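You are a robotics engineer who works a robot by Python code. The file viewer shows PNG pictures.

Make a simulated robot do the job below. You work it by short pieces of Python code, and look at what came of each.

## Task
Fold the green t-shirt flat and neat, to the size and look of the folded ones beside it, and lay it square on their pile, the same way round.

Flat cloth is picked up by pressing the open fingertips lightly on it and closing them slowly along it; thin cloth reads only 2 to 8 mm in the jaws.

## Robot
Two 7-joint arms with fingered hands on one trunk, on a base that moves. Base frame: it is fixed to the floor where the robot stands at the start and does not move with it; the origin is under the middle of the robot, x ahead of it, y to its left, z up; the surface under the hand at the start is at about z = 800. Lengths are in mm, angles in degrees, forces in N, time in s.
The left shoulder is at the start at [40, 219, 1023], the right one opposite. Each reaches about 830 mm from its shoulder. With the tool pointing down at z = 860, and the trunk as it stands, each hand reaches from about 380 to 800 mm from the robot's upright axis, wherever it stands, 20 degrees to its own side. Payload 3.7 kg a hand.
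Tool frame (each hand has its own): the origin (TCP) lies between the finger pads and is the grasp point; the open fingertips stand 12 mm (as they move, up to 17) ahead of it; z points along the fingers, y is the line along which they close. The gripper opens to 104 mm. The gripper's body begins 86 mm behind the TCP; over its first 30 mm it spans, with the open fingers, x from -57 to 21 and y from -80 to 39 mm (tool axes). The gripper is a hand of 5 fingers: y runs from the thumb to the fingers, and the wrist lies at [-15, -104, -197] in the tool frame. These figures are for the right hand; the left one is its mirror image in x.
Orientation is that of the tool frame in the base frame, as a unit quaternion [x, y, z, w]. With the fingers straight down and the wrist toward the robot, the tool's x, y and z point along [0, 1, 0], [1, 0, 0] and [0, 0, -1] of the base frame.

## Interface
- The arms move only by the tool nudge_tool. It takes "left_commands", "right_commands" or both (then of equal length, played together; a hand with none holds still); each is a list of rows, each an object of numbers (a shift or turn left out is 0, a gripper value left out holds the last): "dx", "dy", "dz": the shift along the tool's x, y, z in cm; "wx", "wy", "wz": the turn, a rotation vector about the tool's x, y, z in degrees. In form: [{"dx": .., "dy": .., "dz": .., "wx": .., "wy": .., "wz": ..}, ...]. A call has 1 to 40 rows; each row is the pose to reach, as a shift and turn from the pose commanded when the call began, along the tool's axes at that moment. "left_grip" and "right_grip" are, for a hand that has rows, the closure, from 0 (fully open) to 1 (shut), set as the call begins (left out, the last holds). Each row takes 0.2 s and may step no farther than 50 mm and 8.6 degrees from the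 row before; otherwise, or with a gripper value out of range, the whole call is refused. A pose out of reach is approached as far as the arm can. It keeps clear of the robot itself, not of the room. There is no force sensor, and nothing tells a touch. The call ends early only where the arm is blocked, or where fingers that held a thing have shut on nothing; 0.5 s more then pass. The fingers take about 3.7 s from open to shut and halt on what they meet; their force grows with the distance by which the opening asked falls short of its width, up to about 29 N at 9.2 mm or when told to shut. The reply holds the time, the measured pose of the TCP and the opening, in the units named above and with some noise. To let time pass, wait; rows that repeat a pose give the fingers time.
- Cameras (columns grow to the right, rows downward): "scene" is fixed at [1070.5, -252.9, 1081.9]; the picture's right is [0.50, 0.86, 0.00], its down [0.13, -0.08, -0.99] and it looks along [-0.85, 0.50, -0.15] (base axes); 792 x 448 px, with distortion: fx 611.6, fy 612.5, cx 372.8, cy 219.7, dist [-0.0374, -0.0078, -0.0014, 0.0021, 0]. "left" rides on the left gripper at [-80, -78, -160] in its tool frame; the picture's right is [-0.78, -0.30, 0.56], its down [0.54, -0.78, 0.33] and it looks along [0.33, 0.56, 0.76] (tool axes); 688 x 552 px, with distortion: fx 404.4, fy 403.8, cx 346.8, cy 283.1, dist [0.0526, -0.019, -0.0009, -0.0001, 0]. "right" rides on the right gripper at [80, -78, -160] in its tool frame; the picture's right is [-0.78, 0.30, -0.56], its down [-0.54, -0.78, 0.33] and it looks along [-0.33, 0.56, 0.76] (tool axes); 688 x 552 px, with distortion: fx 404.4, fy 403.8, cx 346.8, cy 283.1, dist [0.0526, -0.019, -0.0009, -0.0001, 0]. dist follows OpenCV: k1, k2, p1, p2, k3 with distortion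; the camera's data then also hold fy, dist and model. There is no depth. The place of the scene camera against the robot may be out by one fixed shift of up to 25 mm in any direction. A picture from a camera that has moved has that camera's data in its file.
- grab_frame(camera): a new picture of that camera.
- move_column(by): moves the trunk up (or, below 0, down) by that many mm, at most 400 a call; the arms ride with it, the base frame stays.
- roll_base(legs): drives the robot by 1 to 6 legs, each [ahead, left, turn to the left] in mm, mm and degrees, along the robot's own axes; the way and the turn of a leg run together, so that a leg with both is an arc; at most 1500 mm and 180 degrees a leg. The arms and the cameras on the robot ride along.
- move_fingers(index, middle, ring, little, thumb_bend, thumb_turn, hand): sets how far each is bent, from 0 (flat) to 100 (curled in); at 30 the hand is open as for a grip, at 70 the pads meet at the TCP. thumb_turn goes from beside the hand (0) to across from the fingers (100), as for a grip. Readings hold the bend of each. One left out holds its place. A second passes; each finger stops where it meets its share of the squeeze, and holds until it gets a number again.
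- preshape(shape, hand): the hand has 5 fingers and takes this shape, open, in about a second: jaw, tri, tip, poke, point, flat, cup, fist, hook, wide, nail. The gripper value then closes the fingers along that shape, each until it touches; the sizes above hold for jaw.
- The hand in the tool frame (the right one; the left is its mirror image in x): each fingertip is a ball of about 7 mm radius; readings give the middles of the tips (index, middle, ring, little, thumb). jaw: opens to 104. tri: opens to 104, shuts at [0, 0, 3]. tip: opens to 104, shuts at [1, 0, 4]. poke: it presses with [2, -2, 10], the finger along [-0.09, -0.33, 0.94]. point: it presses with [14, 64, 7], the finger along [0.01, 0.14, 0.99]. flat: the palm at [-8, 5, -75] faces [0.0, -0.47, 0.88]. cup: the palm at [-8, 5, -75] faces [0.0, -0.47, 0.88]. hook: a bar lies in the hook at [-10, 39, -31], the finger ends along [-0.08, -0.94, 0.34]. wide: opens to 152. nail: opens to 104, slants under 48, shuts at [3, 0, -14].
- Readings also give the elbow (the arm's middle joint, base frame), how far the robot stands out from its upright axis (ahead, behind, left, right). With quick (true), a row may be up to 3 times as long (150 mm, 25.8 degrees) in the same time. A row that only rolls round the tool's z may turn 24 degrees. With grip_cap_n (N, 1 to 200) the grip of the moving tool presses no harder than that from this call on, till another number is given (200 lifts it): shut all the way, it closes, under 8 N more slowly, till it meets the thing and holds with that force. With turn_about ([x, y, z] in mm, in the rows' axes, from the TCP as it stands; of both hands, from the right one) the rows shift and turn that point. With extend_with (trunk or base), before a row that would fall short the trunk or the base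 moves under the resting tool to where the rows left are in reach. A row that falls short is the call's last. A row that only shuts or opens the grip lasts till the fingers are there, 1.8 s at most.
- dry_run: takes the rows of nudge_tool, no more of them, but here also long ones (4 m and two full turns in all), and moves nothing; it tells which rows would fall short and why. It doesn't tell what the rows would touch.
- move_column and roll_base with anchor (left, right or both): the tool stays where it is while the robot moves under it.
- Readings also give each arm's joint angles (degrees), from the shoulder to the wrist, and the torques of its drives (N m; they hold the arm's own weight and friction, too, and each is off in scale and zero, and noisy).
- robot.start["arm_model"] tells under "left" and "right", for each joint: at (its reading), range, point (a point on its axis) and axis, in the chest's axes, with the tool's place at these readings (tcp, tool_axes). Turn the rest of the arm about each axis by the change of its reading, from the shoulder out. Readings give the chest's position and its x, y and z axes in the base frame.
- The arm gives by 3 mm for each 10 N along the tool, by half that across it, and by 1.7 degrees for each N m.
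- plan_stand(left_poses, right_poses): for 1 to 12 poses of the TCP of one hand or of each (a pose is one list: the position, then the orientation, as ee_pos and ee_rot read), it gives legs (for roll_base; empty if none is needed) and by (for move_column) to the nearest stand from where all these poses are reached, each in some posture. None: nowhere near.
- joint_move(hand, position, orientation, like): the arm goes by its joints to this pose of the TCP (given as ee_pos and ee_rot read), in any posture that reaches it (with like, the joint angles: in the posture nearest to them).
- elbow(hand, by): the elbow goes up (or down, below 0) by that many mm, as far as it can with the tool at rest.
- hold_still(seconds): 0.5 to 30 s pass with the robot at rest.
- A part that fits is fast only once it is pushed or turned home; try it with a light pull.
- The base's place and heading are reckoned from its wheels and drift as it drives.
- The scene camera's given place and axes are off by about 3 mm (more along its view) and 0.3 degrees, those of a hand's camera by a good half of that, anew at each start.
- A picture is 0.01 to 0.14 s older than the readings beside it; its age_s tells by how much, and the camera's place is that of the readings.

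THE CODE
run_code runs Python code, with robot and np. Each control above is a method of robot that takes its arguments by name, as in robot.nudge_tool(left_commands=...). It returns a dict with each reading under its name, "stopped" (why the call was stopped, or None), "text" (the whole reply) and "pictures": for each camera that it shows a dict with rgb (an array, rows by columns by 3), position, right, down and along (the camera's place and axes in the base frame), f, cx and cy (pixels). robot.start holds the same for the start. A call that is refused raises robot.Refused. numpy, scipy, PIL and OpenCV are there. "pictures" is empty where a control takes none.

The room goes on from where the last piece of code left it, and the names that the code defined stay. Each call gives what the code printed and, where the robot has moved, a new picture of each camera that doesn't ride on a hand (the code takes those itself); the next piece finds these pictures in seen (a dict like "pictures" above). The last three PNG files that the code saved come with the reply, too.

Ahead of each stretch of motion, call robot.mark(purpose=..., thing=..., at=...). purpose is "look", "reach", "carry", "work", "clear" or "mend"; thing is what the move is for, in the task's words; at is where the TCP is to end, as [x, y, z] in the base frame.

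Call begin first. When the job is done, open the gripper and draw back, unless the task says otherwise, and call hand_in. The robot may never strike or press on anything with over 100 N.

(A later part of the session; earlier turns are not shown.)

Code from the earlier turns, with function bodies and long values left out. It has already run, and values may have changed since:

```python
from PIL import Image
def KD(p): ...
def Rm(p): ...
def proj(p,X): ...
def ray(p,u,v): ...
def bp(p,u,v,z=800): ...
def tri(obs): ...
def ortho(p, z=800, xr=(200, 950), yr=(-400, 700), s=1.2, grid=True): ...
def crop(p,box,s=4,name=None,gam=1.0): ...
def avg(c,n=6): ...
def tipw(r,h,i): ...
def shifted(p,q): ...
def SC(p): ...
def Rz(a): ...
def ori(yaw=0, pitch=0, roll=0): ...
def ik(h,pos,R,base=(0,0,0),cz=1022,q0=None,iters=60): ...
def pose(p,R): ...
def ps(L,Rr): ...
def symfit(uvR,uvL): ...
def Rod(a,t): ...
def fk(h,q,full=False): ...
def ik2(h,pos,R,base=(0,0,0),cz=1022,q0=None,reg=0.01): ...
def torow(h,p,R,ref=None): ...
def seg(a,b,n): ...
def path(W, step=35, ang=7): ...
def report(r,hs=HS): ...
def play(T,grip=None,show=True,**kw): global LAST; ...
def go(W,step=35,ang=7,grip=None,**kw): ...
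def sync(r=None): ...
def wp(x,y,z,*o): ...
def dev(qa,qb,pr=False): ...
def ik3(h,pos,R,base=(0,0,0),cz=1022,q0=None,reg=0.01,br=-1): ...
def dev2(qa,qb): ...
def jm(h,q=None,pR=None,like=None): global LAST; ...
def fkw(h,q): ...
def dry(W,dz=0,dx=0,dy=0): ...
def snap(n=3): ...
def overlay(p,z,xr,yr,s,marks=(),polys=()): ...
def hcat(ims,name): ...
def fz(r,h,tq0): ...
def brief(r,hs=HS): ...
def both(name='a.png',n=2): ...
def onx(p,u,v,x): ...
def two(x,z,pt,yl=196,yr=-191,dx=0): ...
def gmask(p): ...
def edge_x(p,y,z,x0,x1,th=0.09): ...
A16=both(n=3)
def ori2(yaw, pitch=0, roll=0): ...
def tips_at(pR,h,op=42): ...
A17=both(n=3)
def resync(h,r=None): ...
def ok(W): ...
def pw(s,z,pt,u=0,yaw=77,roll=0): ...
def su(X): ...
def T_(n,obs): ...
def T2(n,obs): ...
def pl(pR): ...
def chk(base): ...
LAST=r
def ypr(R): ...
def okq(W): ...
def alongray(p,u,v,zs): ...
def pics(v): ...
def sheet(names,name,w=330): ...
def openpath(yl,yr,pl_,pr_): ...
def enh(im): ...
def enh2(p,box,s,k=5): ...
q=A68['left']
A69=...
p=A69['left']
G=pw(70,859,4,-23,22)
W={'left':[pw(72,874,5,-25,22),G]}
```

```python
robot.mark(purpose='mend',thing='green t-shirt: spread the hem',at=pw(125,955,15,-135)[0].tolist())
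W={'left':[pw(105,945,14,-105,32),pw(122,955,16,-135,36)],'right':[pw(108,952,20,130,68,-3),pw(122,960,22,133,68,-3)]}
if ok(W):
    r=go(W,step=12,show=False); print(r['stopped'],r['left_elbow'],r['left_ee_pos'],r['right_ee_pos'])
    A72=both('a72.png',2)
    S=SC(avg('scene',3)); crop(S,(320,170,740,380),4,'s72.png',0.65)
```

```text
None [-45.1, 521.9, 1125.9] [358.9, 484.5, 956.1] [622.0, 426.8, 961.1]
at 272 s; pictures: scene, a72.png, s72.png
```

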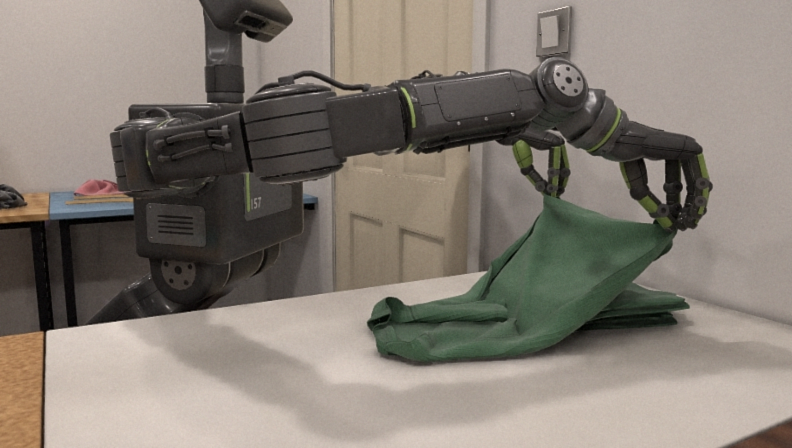

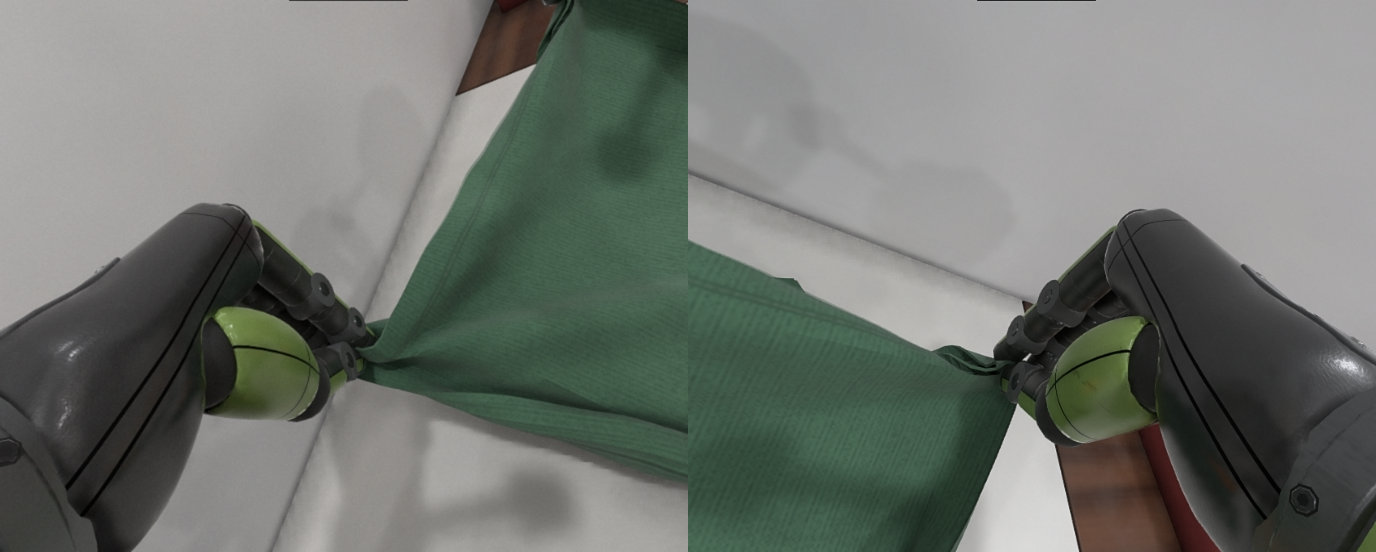

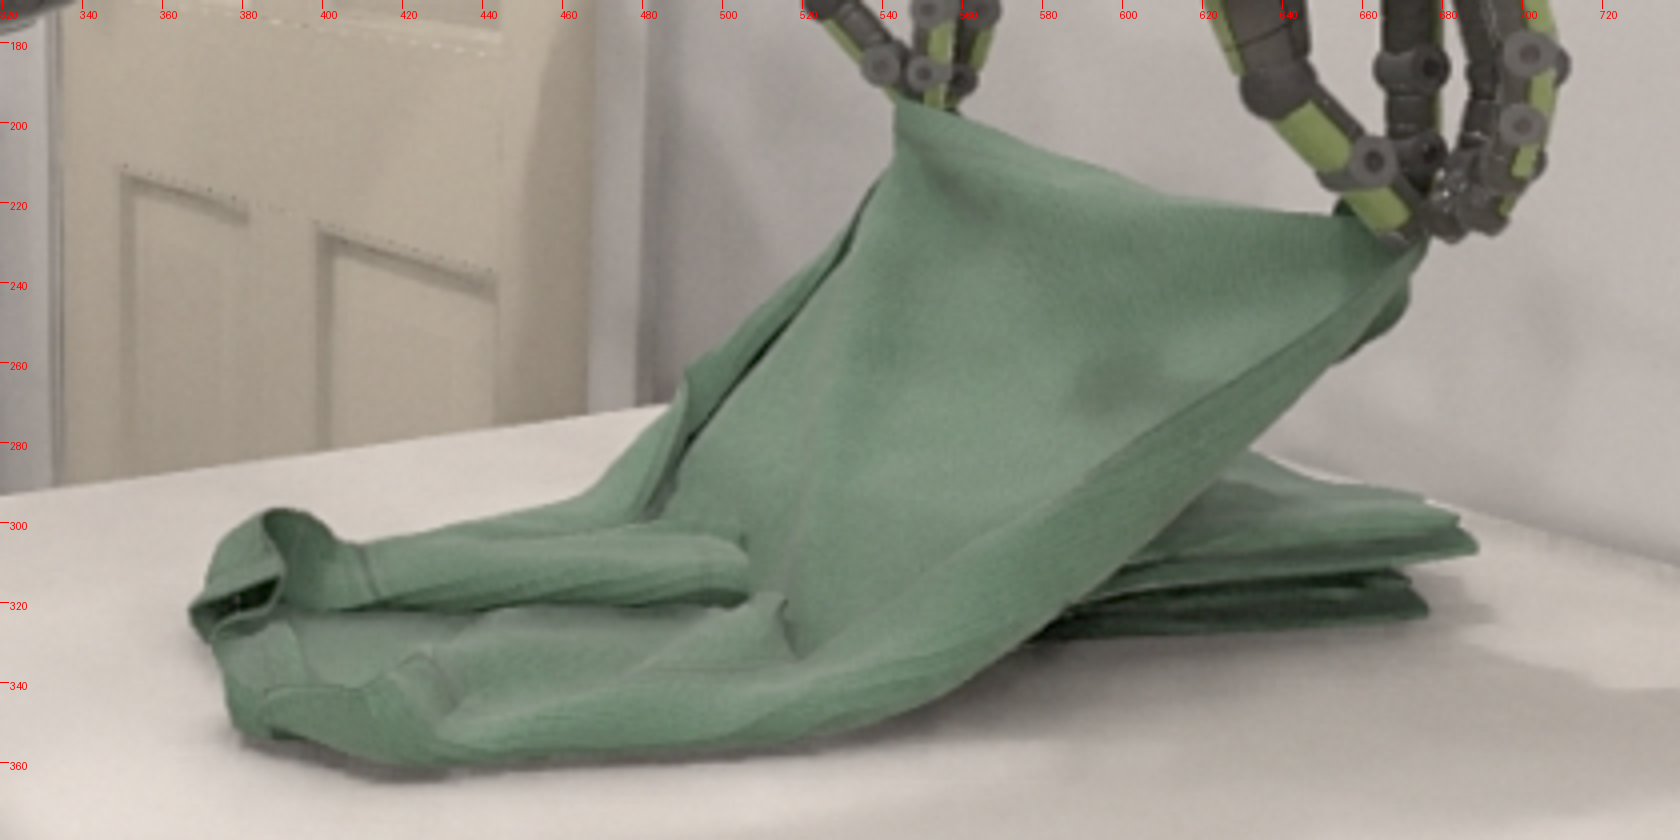

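```python
robot.mark(purpose='mend',thing='green t-shirt: lay the hem half on the pile',at=pw(188,856,16,-129)[0].tolist())
W={'left':[pw(160,915,16,-130,30),pw(182,880,16,-129,24),pw(189,856,14,-129,20)],
   'right':[pw(160,920,24,141,66,-3),pw(182,885,24,143,64,-3),pw(189,861,22,143,64,-3)]}
if ok(W):
    r=go(W,step=14,show=False); print(r['stopped'],r['left_elbow'],r['left_ee_pos'],r['right_ee_pos'],r['right_joint angles'])
    A73=both('a73.png',2)
    S=SC(avg('scene',3)); crop(S,(340,190,780,380),4,'s73.png',0.65)
```

```text
None [-56.0, 536.0, 1074.9] [379.6, 548.5, 856.7] [646.5, 490.0, 861.6] [88.1, 15.6, -89.3, 49.5, -114.9, 32.7, -155.9]
at 275 s; pictures: scene, a73.png, s73.png
```

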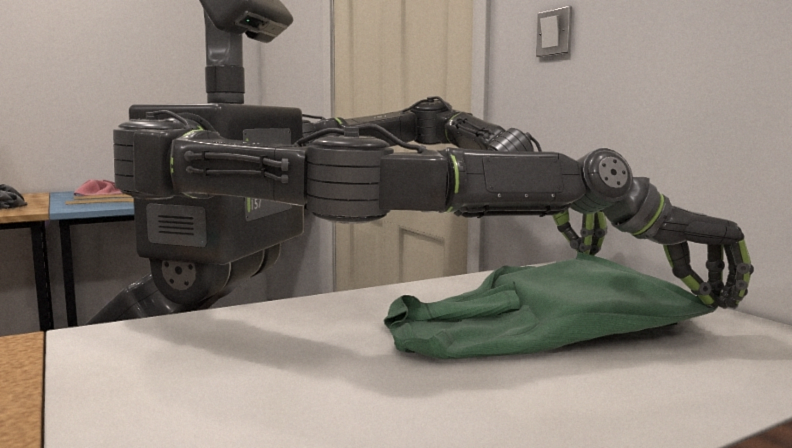

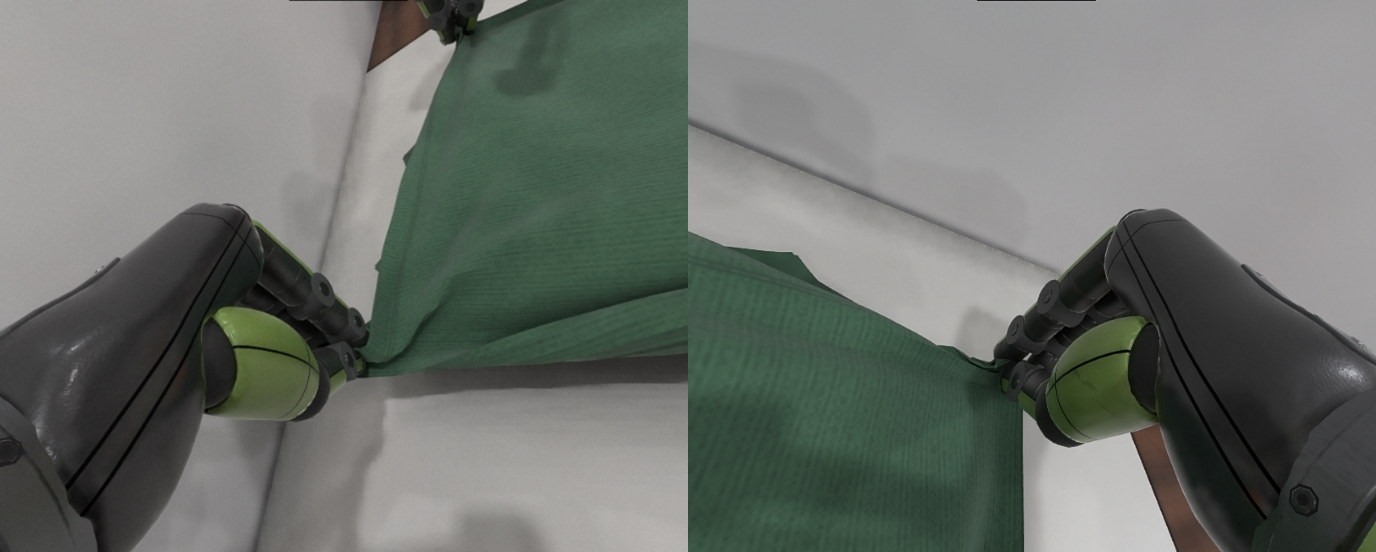

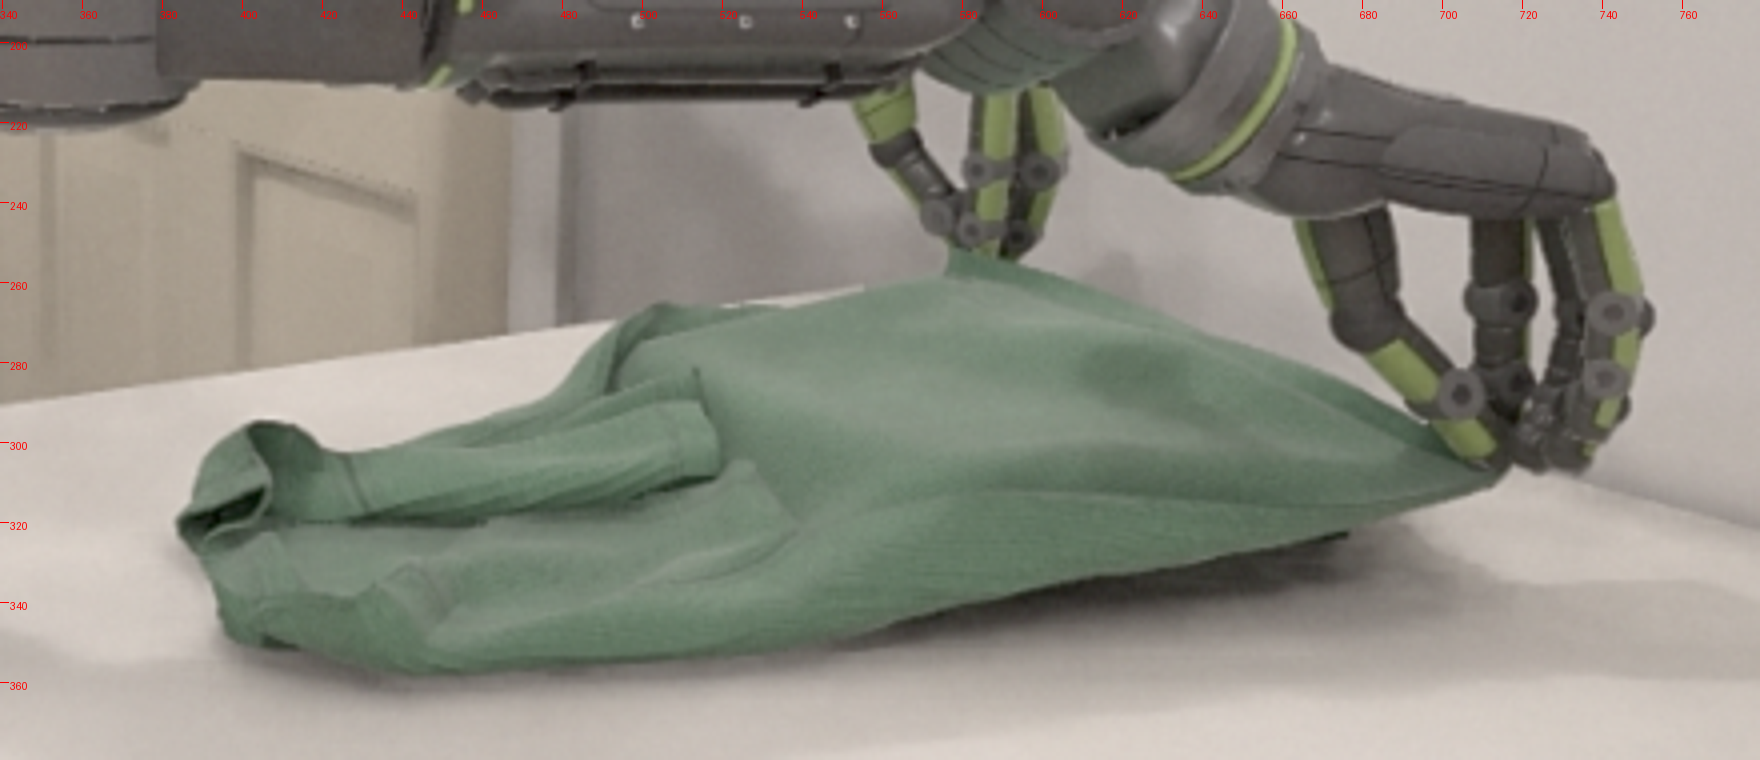

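```python
robot.mark(purpose='mend',thing='green t-shirt: fold the far side in again',at=pw(191,864,16,35)[0].tolist())
W={'right':[pw(190,884,22,134,65,-3),pw(191,901,21,110,66,-3),pw(191,905,20,80,67,-3),pw(191,890,18,52,68,-3),pw(191,868,16,35,68,-3)]}
if ok(W):
    r=go(W,step=13,show=False); print(r['stopped'],r['right_ee_pos'],r['right_joint angles'])
    A74=both('a74.png',2)
    S=SC(avg('scene',3)); crop(S,(340,190,780,380),4,'s74.png',0.65)
```

```text
None [541.3, 515.7, 868.7] [91.6, 11.2, -91.4, 60.0, -118.1, 43.4, -145.0]
at 278 s; pictures: scene, a74.png, s74.png
```

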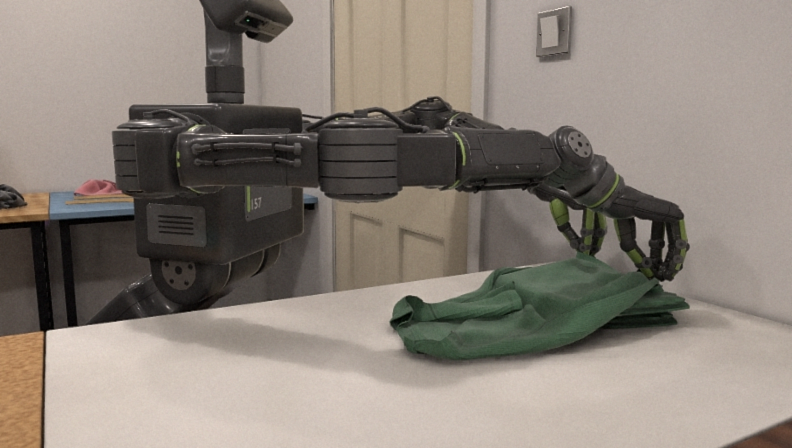

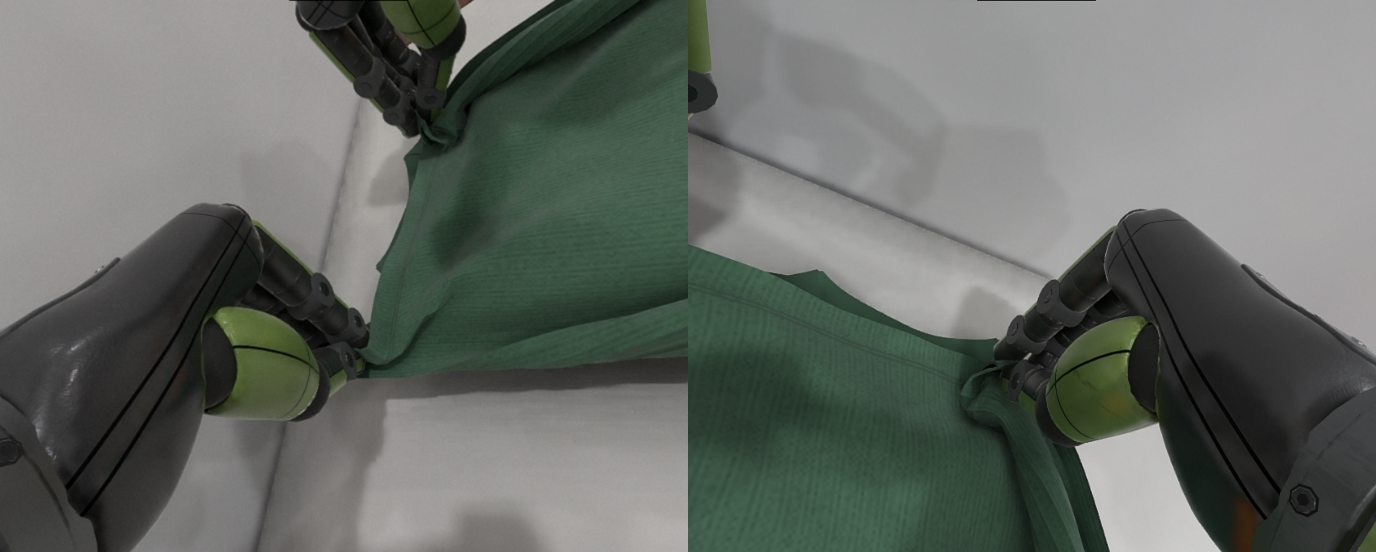

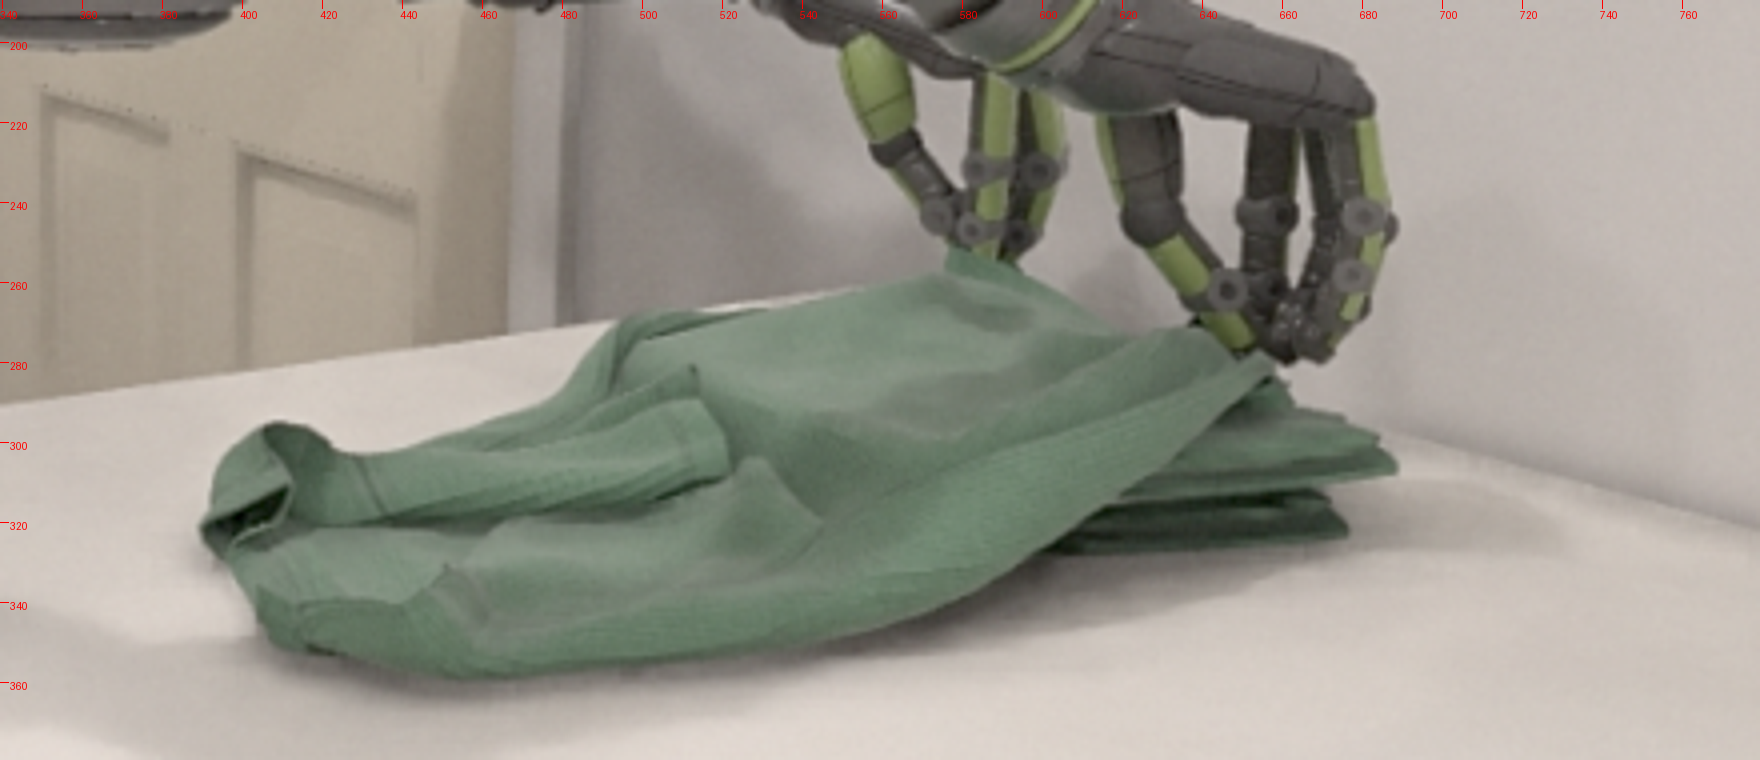

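```python
L=avg('left',4); R_=avg('right',4); A74={'left':L,'right':R_}
print('scene lower edge on table',[su(bp(S,u,v,802)).tolist() for u,v in [(410,352),(440,356),(470,359),(520,354),(560,348),(580,342)]])
for z in [820,835,850]: print(z,[su(bp(S,u,v,z)).tolist() for u,v in [(600,326),(620,312),(640,297),(661,290)]])
print('R edge',[[su(bp(R_,u,v,z)).tolist() for u,v in [(388,445),(422,550)]] for z in (830,845)])
print('L edge near',[su(bp(L,u,v,845)).tolist() for u,v in [(400,377),(500,370),(600,360),(688,357)]])
print('L edge far',[su(bp(L,u,v,850)).tolist() for u,v in [(450,90),(500,35),(555,2),(465,112),(560,55),(650,2)]])
enh2(L,(360,0,688,400),4,2).save('l74.png'); enh2(R_,(200,300,460,552),5,2).save('r74.png')
crop(S,(500,255,720,365),8,'s74z.png',0.6)
```

```text
scene lower edge on table [[-195.0, 72.0, 802.0], [-166.0, 94.0, 802.0], [-137.0, 113.0, 802.0], [-73.0, 117.0, 802.0], [-17.0, 115.0, 802.0], [19.0, 106.0, 802.0]]
820 [[46.0, 106.0, 820.0], [108.0, 68.0, 820.0], [183.0, 20.0, 820.0], [239.0, -0.0, 820.0]]
835 [[18.0, 142.0, 835.0], [76.0, 105.0, 835.0], [147.0, 60.0, 835.0], [200.0, 41.0, 835.0]]
850 [[-10.0, 177.0, 850.0], [44.0, 143.0, 850.0], [110.0, 100.0, 850.0], [160.0, 83.0, 850.0]]
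R edge [[[177.0, 103.0, 830.0], [128.0, 123.0, 830.0]], [[169.0, 88.0, 845.0], [125.0, 106.0, 845.0]]]
L edge near [[170.0, -134.0, 845.0], [125.0, -128.0, 845.0], [92.0, -122.0, 845.0], [70.0, -120.0, 845.0]]
L edge far [[184.0, 70.0, 850.0], [155.0, 108.0, 850.0], [122.0, 113.0, 850.0], [168.0, 39.0, 850.0], [115.0, 55.0, 850.0], [76.0, 66.0, 850.0]]
at 278 s; pictures: l74.png, r74.png, s74z.png
```

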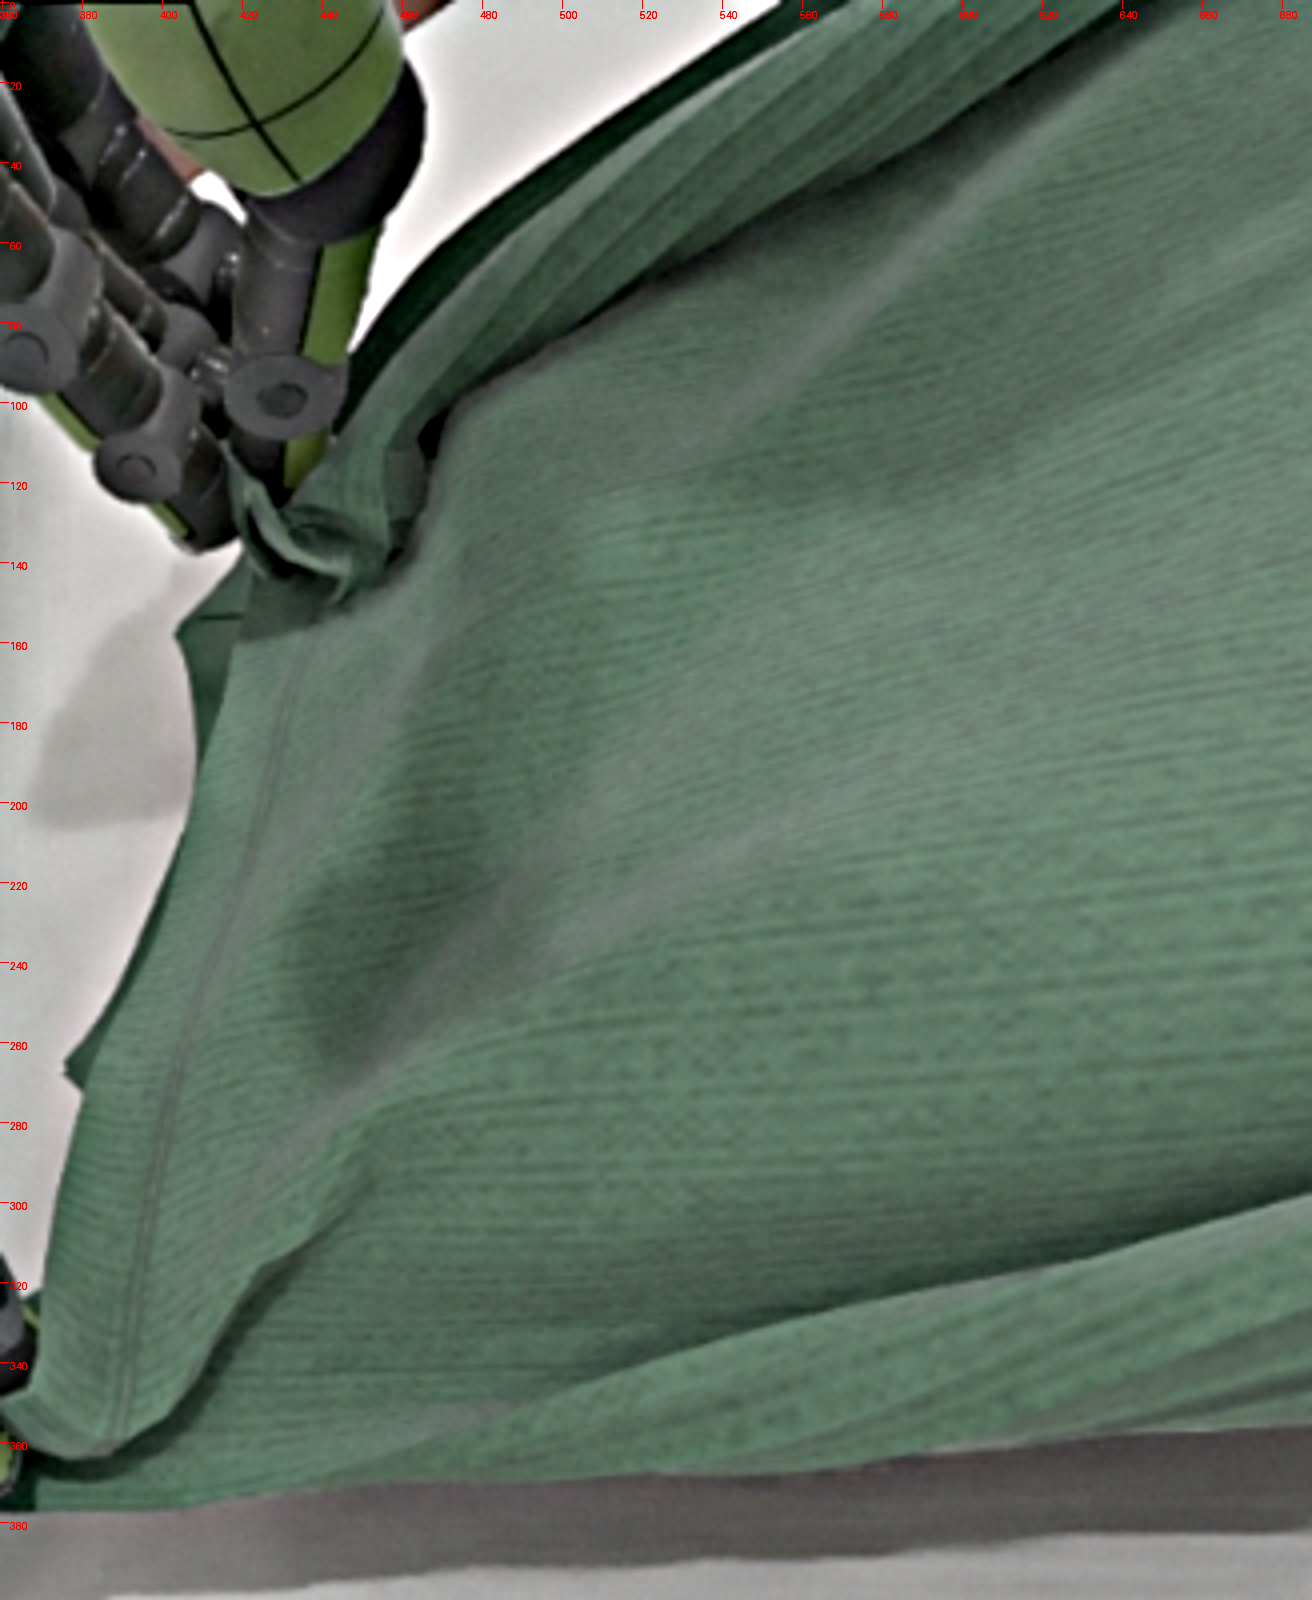

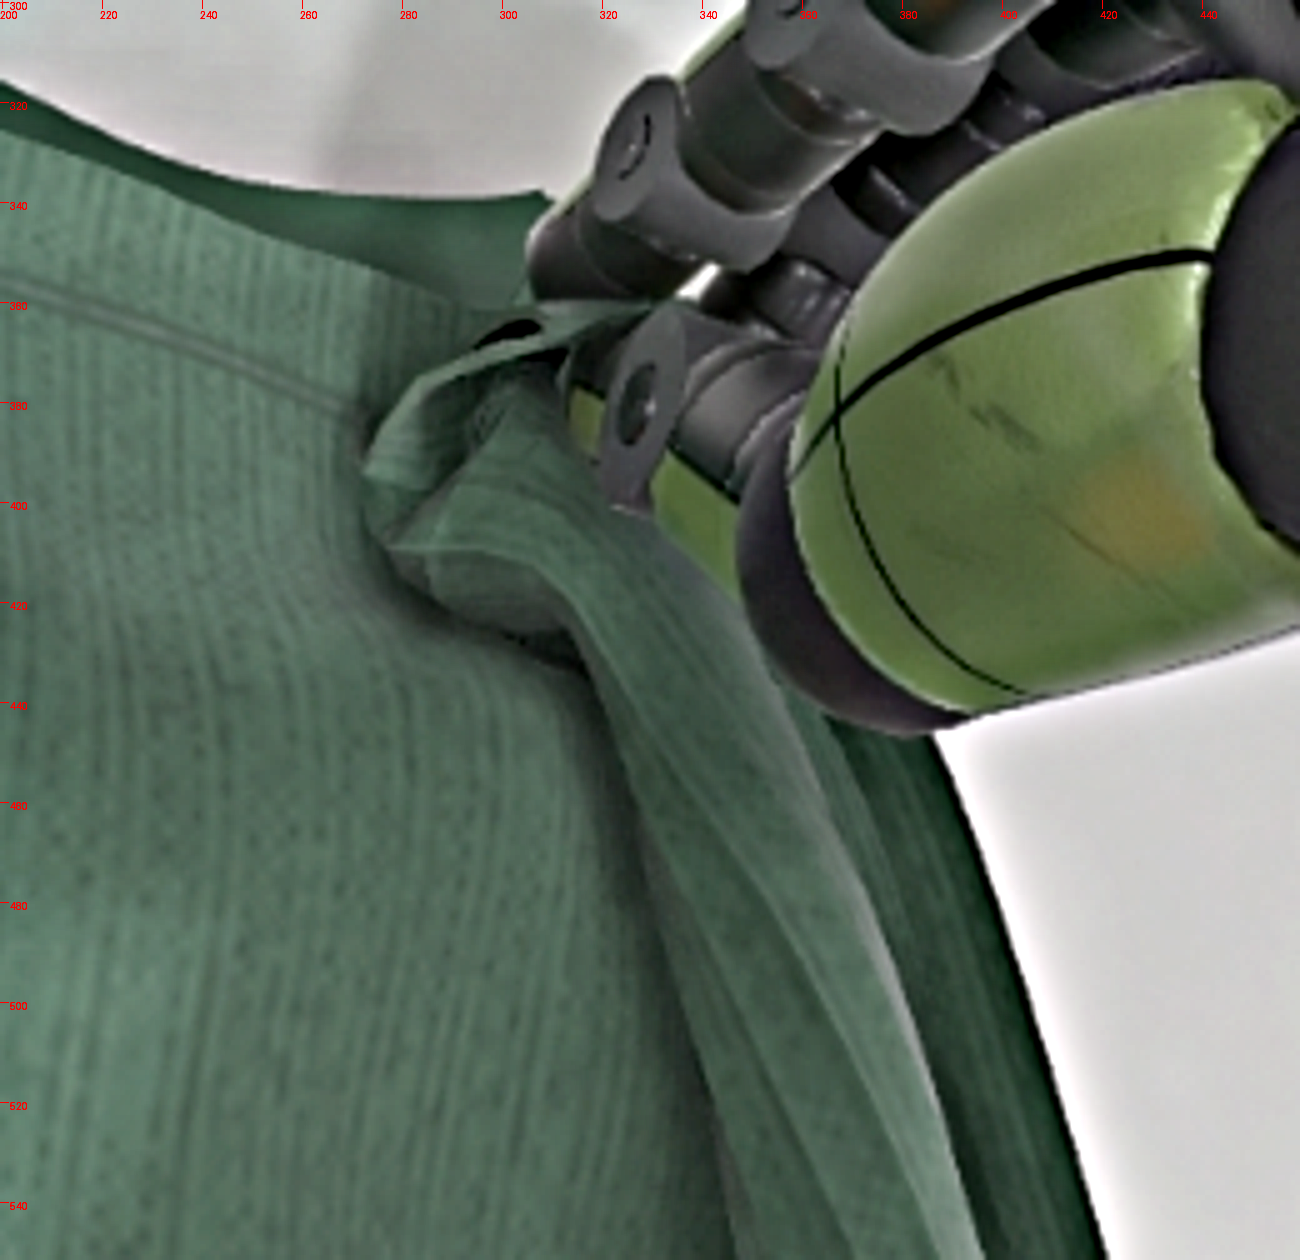

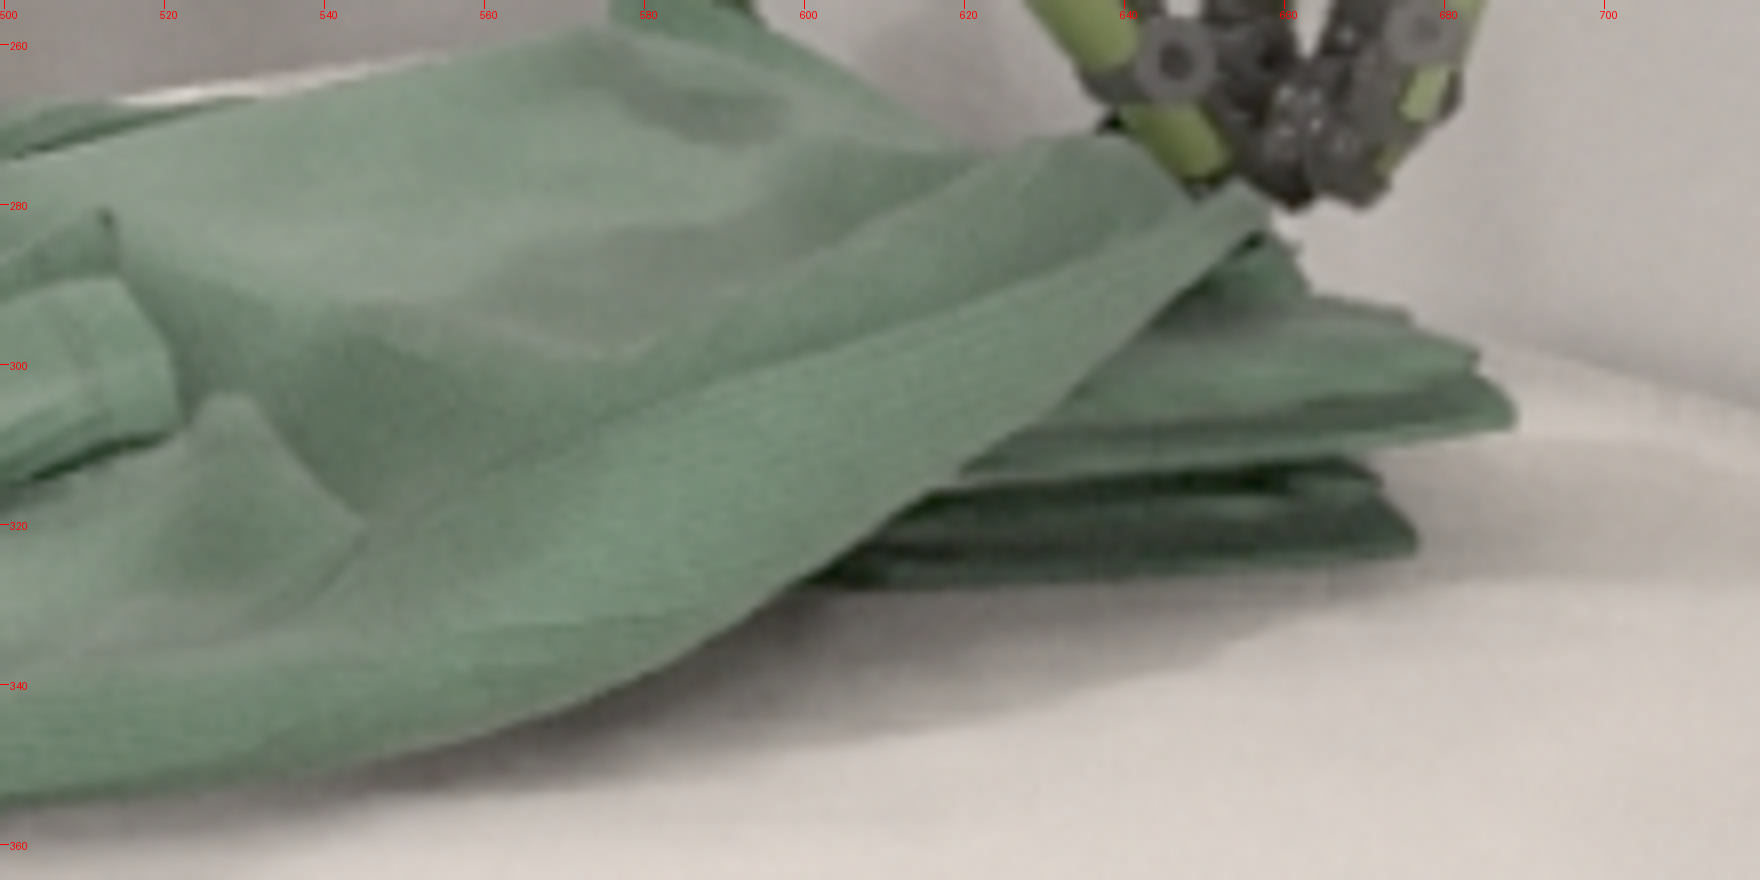

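```python
def okshift(W,d):
    d=np.array(d,float)
    t=robot.dry_run(**{h+'_commands':[torow(h,p-d,R) for p,R in W[h]] for h in W})['text']
    return 'OK' if 'every row is in reach' in t else ' | '.join(l[:120] for l in t.split('\n') if 'fall short' in l)
def lay(xc=510):
    ys=[-215,-100,20,140,240]; zs=[1270,1150,1030,910,818]
    return {'left':[wp(xc-129,y,z,30,p) for y,z,p in zip(ys,zs,[15,15,15,15,15])],
            'right':[wp(xc+143,y,z+4,68,p,-3) for y,z,p in zip(ys,zs,[25,25,25,25,25])]}
via={'left':[pw(50,1000,15,-129,30)],'right':[pw(50,1000,25,143,68,-3)]}
for d in [(0,-300,200),(0,-300,100),(0,-300,0),(30,-280,100),(0,-350,100),(40,-330,100),(40,-330,150)]:
    W=lay(); W={h:[(via[h][0][0]+np.array(d),via[h][0][1])]+W[h] for h in W}
    print(d,okshift(W,d))
```

```text
(0, -300, 200) right hand would fall short: row 2, 3, 6 (row 2: joint 7 at its end (1 is at the shoulder); short by 79.0 mm and 1.0 deg
(0, -300, 100) right hand would fall short: row 2, 3, 6 (row 2: joint 7 at its end (1 is at the shoulder); short by 118.0 mm and 1.0 de
(0, -300, 0) right hand would fall short: row 2, 3, 4, 6 (row 2: joint 7 at its end (1 is at the shoulder); short by 170.0 mm and 0.0
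(30, -280, 100) right hand would fall short: row 2, 3 (row 2: joint 7 at its end (1 is at the shoulder); short by 93.0 mm and 0.0 degree
(0, -350, 100) right hand would fall short: row 2, 3, 6 (row 2: joint 7 at its end (1 is at the shoulder); short by 85.0 mm and 0.0 deg
(40, -330, 100) right hand would fall short: row 2, 6 (row 2: joint 7 at its end (1 is at the shoulder); short by 26.0 mm and 0.0 degree
(40, -330, 150) left hand would fall short: row 3, 4, 5, 6 (row 3: the arm would meet the robot's body; short by 158.0 mm and 0.0 degree | right hand would fall short: row 6 (row 6: joint 7 at its end (1 is at the shoulder); short by 54.0 mm and 0.0 degrees;
at 278 s; pictures: scene
```

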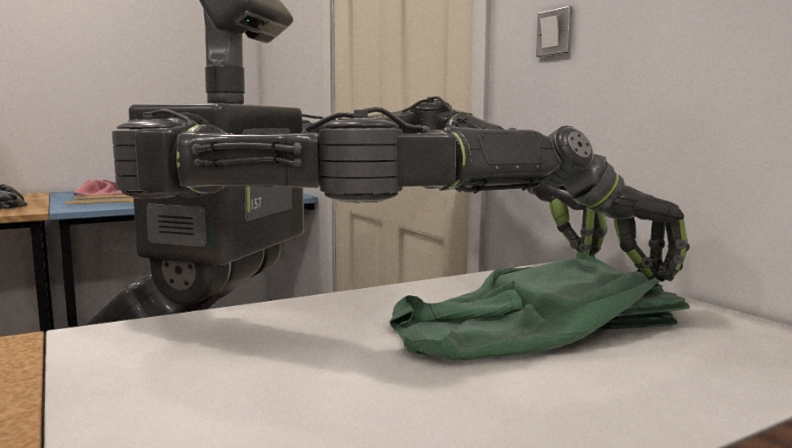

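```python
def lay(xc,yr,pr,yl,pl_):
    ys=[-215,-100,20,140,240]; zs=[1270,1150,1030,910,818]
    return {'left':[wp(xc-129,y,z,a,p) for y,z,p,a in zip(ys,zs,pl_,yl)],
            'right':[wp(xc+143,y,z+4,a,p,-3) for y,z,p,a in zip(ys,zs,pr,yr)]}
for d in [(20,-300,100),(20,-300,0),(0,-330,50),(20,-330,100),(20,-300,150)]:
  for (yr,pr,yl,pl_) in [([35,40,45,50,55],[35,35,35,30,28],[10,15,20,25,30],[15]*5),([25,35,45,50,55],[45,40,35,35,32],[0,10,20,25,30],[25,22,20,15,15])]:
    W=lay(510,yr,pr,yl,pl_); via={'left':[pw(50,1000,15,-129,25)],'right':[pw(50,1000,30,143,55,-3)]}
    W={h:[(via[h][0][0]+np.array(d),via[h][0][1])]+W[h] for h in W}
    print(d,yr[0],okshift(W,d))
```

```text
(20, -300, 100) 35 OK
(20, -300, 100) 25 right hand would fall short: row 5, 6 (row 5: joint 5 at its end (1 is at the shoulder); short by 72.0 mm and 2.0 degree
(20, -300, 0) 35 OK
(20, -300, 0) 25 OK
(0, -330, 50) 35 right hand would fall short: row 6 (row 6: the arm is stretched; short by 30.0 mm and 1.0 degrees; no clear posture reac
(0, -330, 50) 25 right hand would fall short: row 6 (row 6: the arm is stretched; short by 22.0 mm and 1.0 degrees; no clear posture reac
(20, -330, 100) 35 right hand would fall short: row 6 (row 6: the arm is stretched; short by 30.0 mm and 1.0 degrees; the last pose is in r
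(20, -330, 100) 25 right hand would fall short: row 6 (row 6: the arm is stretched; short by 24.0 mm and 1.0 degrees; the last pose is in r
(20, -300, 150) 35 right hand would fall short: row 5, 6 (row 5: joint 5 at its end (1 is at the shoulder); short by 163.0 mm and 6.0 degre
(20, -300, 150) 25 right hand would fall short: row 5, 6 (row 5: joint 5 at its end (1 is at the shoulder); short by 167.0 mm and 5.0 degre
at 278 s; pictures: scene
```

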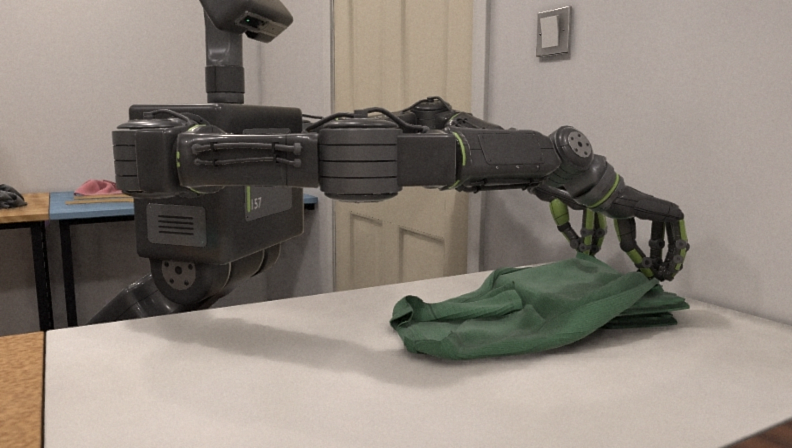

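```python
W=lay(510,[35,40,45,50,55],[35,35,35,30,28],[10,15,20,25,30],[15]*5)
print(robot.plan_stand(left_poses=[pl(x) for x in W['left']],right_poses=[pl(x) for x in W['right']])['text'])
for dy in [-60,-120,-200]:
    W2={h:[(p+np.array([30,dy,0]),R) for p,R in W[h]] for h in W}
    print(dy,robot.plan_stand(left_poses=[pl(x) for x in W2['left']],right_poses=[pl(x) for x in W2['right']])['text'].replace('\n',' '))
hcat([Image.fromarray(robot.start['pictures']['right']['rgb']),Image.fromarray(A17['left']['rgb']),Image.fromarray(A16['right']['rgb'])],'old.png')
overlay(robot.start['pictures']['right'],800,(200,1100),(-800,0),1).save('oR.png')
```

```text
legs: None
by: None
-60 legs: None by: None
-120 legs: None by: None
-200 legs: None by: None
at 278 s; pictures: scene, oR.png
```

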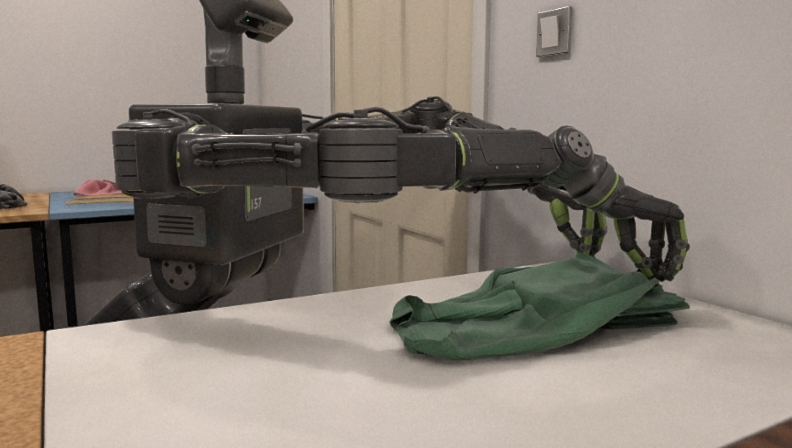

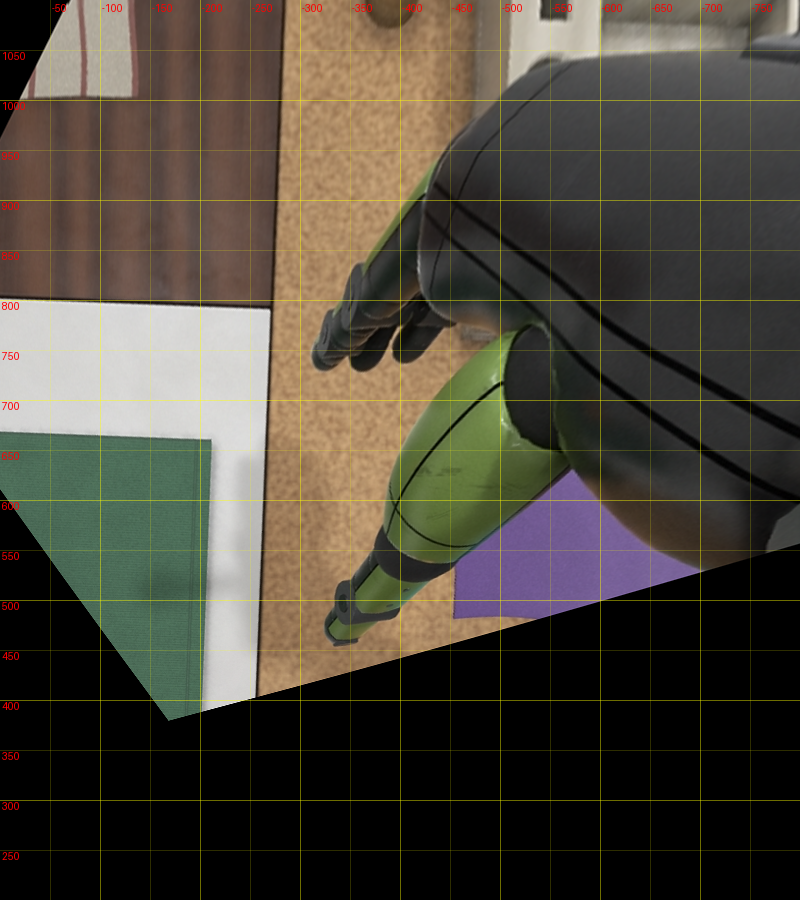

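```python
def curbase(): return LAST['robot x, y, heading']
def okbase(W,b,dz=0,via=None):
    c=curbase(); Q=Rz(c[2]-b[2]); 
    f=lambda p,R:(Q@(p-np.array([b[0],b[1],dz]))+np.array([c[0],c[1],0]),Q@R)
    W2={h:([] if via is None else via[h])+[f(p,R) for p,R in W[h]] for h in W}
    t=robot.dry_run(**{h+'_commands':[torow(h,p,R) for p,R in W2[h]] for h in W2})['text']
    return 'OK' if 'every row is in reach' in t else ' | '.join(l[:110].replace(' hand would fall short','') for l in t.split('\n') if 'fall short' in l)
via={'left':[pw(50,1000,15,-129,25)],'right':[pw(50,1000,30,143,55,-3)]}
for b in [(0,0,0),(0,0,10),(0,0,20),(-40,0,10)]:
  for (yr,pr,yl,pl_) in [([0,10,25,35,45],[35,35,35,30,28],[-45,-30,-15,0,0],[15]*5),([10,20,30,40,45],[40,38,35,30,28],[-30,-20,-10,0,10],[20,20,15,10,5])]:
    print(b,yr[0],okbase(lay(515,yr,pr,yl,pl_),b,0,via))
```

```text
(0, 0, 0) 0 left: row 2, 5, 6 (row 2: the arm would meet the other arm; short by 20.0 mm and 1.0 deg | right: row 3 (row 3: the arm would meet the other arm; short by 162.0 mm and 10.0 degree
(0, 0, 0) 10 left: row 6 (row 6: joint 4 at its end (1 is at the shoulder); short by 133.0 mm and 10.
(0, 0, 10) 0 left: row 2 (row 2: the arm would meet the robot's body; short by 22.0 mm and 2.0 degree
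(0, 0, 10) 10 left: row 2 (row 2: the arm would meet the robot's body; short by 16.0 mm and 1.0 degree
(0, 0, 20) 0 left: row 2, 3 (row 2: the arm would meet the robot's body; short by 63.0 mm and 5.0 deg
(0, 0, 20) 10 left: row 2, 3 (row 2: the arm would meet the robot's body; short by 54.0 mm and 3.0 deg
(-40, 0, 10) 0 left: row 2 (row 2: the arm would meet the robot's body; short by 43.0 mm and 4.0 degree
(-40, 0, 10) 10 left: row 2 (row 2: the arm would meet the robot's body; short by 39.0 mm and 2.0 degree
at 278 s; pictures: scene
```

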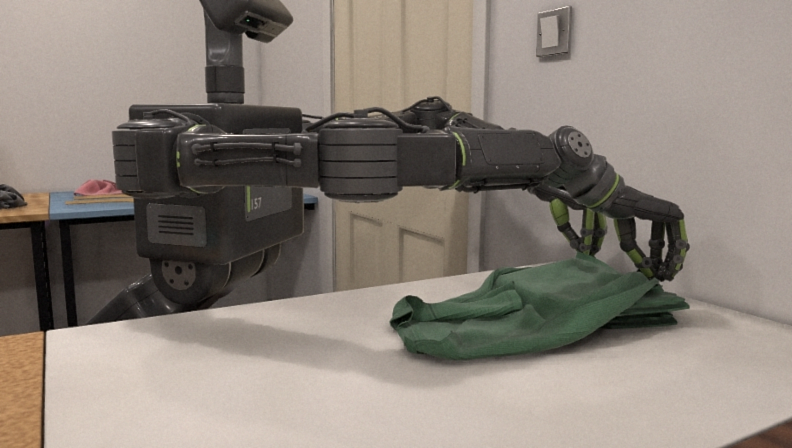

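```python
for b,dz in [((0,0,6),0),((0,0,6),100),((0,0,10),100),((0,0,3),100),((0,0,6),160)]:
  for (yr,pr,yl,pl_) in [([10,20,30,40,45],[40,38,35,30,28],[-30,-20,-10,0,0],[20,20,15,12,10]),([15,20,30,40,45],[35,35,35,30,28],[-20,-15,-10,-5,-5],[8,10,12,12,12])]:
    print(b,dz,yr[0],okbase(lay(520,yr,pr,yl,pl_),b,dz,via))
```

```text
(0, 0, 6) 0 10 OK
(0, 0, 6) 0 15 left: row 2, 3 (row 2: the arm would meet the robot's body; short by 64.0 mm and 1.0 deg
(0, 0, 6) 100 10 OK
(0, 0, 6) 100 15 left: row 2 (row 2: the arm would meet the robot's body; short by 23.0 mm and 1.0 degree
(0, 0, 10) 100 10 OK
(0, 0, 10) 100 15 left: row 2 (row 2: the arm would meet the robot's body; short by 40.0 mm and 1.0 degree
(0, 0, 3) 100 10 OK
(0, 0, 3) 100 15 left: row 2 (row 2: the arm would meet the robot's body; short by 10.0 mm and 0.0 degree
(0, 0, 6) 160 10 right: row 6 (row 6: the arm is stretched; short by 10.0 mm and 0.0 degrees; the last po
(0, 0, 6) 160 15 left: row 2 (row 2: the arm would meet the robot's body; short by 9.0 mm and 0.0 degrees | right: row 6 (row 6: joint 2 at its end (1 is at the shoulder); short by 10.0 mm and 0.0
at 278 s; pictures: scene
```

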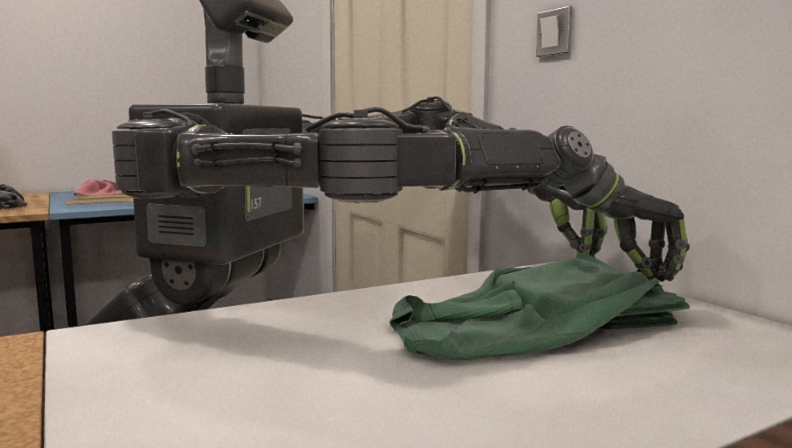

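```python
robot.mark(purpose='mend',thing='green t-shirt: hang it by the hem to shake out the folds',at=[600,200,1285])
W={'left':[pw(175,900,15,-129,22),pw(115,990,17,-129,22),pw(10,1130,20,-115,18),wp(400,225,1280,10,22)],
   'right':[pw(178,925,24,100,62,-3),pw(115,995,32,143,55,-3),pw(5,1135,38,157,48,-3),wp(671,205,1284,42,42,-3)]}
print([round(np.linalg.norm(a[0]-b[0])) for a,b in zip(W['left'],W['right'])])
if ok(W):
    r=go(W,step=[20,25,32,32],show=False); print(r['stopped'],r['left_elbow'],r['left_joint angles'],r['right_joint angles'])
    r=robot.hold_still(seconds=0.8)
    S=SC(avg('scene',3)); crop(S,(300,0,792,400),3,'s75.png',0.7)
    A75=both('a75.png',1)
```

```text
[230, 272, 272, 272]
None [23.0, 371.0, 1285.0] [145.0, 10.4, -80.6, 75.7, 98.9, -74.6, 46.9] [126.0, 48.2, -76.0, 82.0, -117.7, 68.8, -146.3]
at 286 s; pictures: scene, s75.png, a75.png
```

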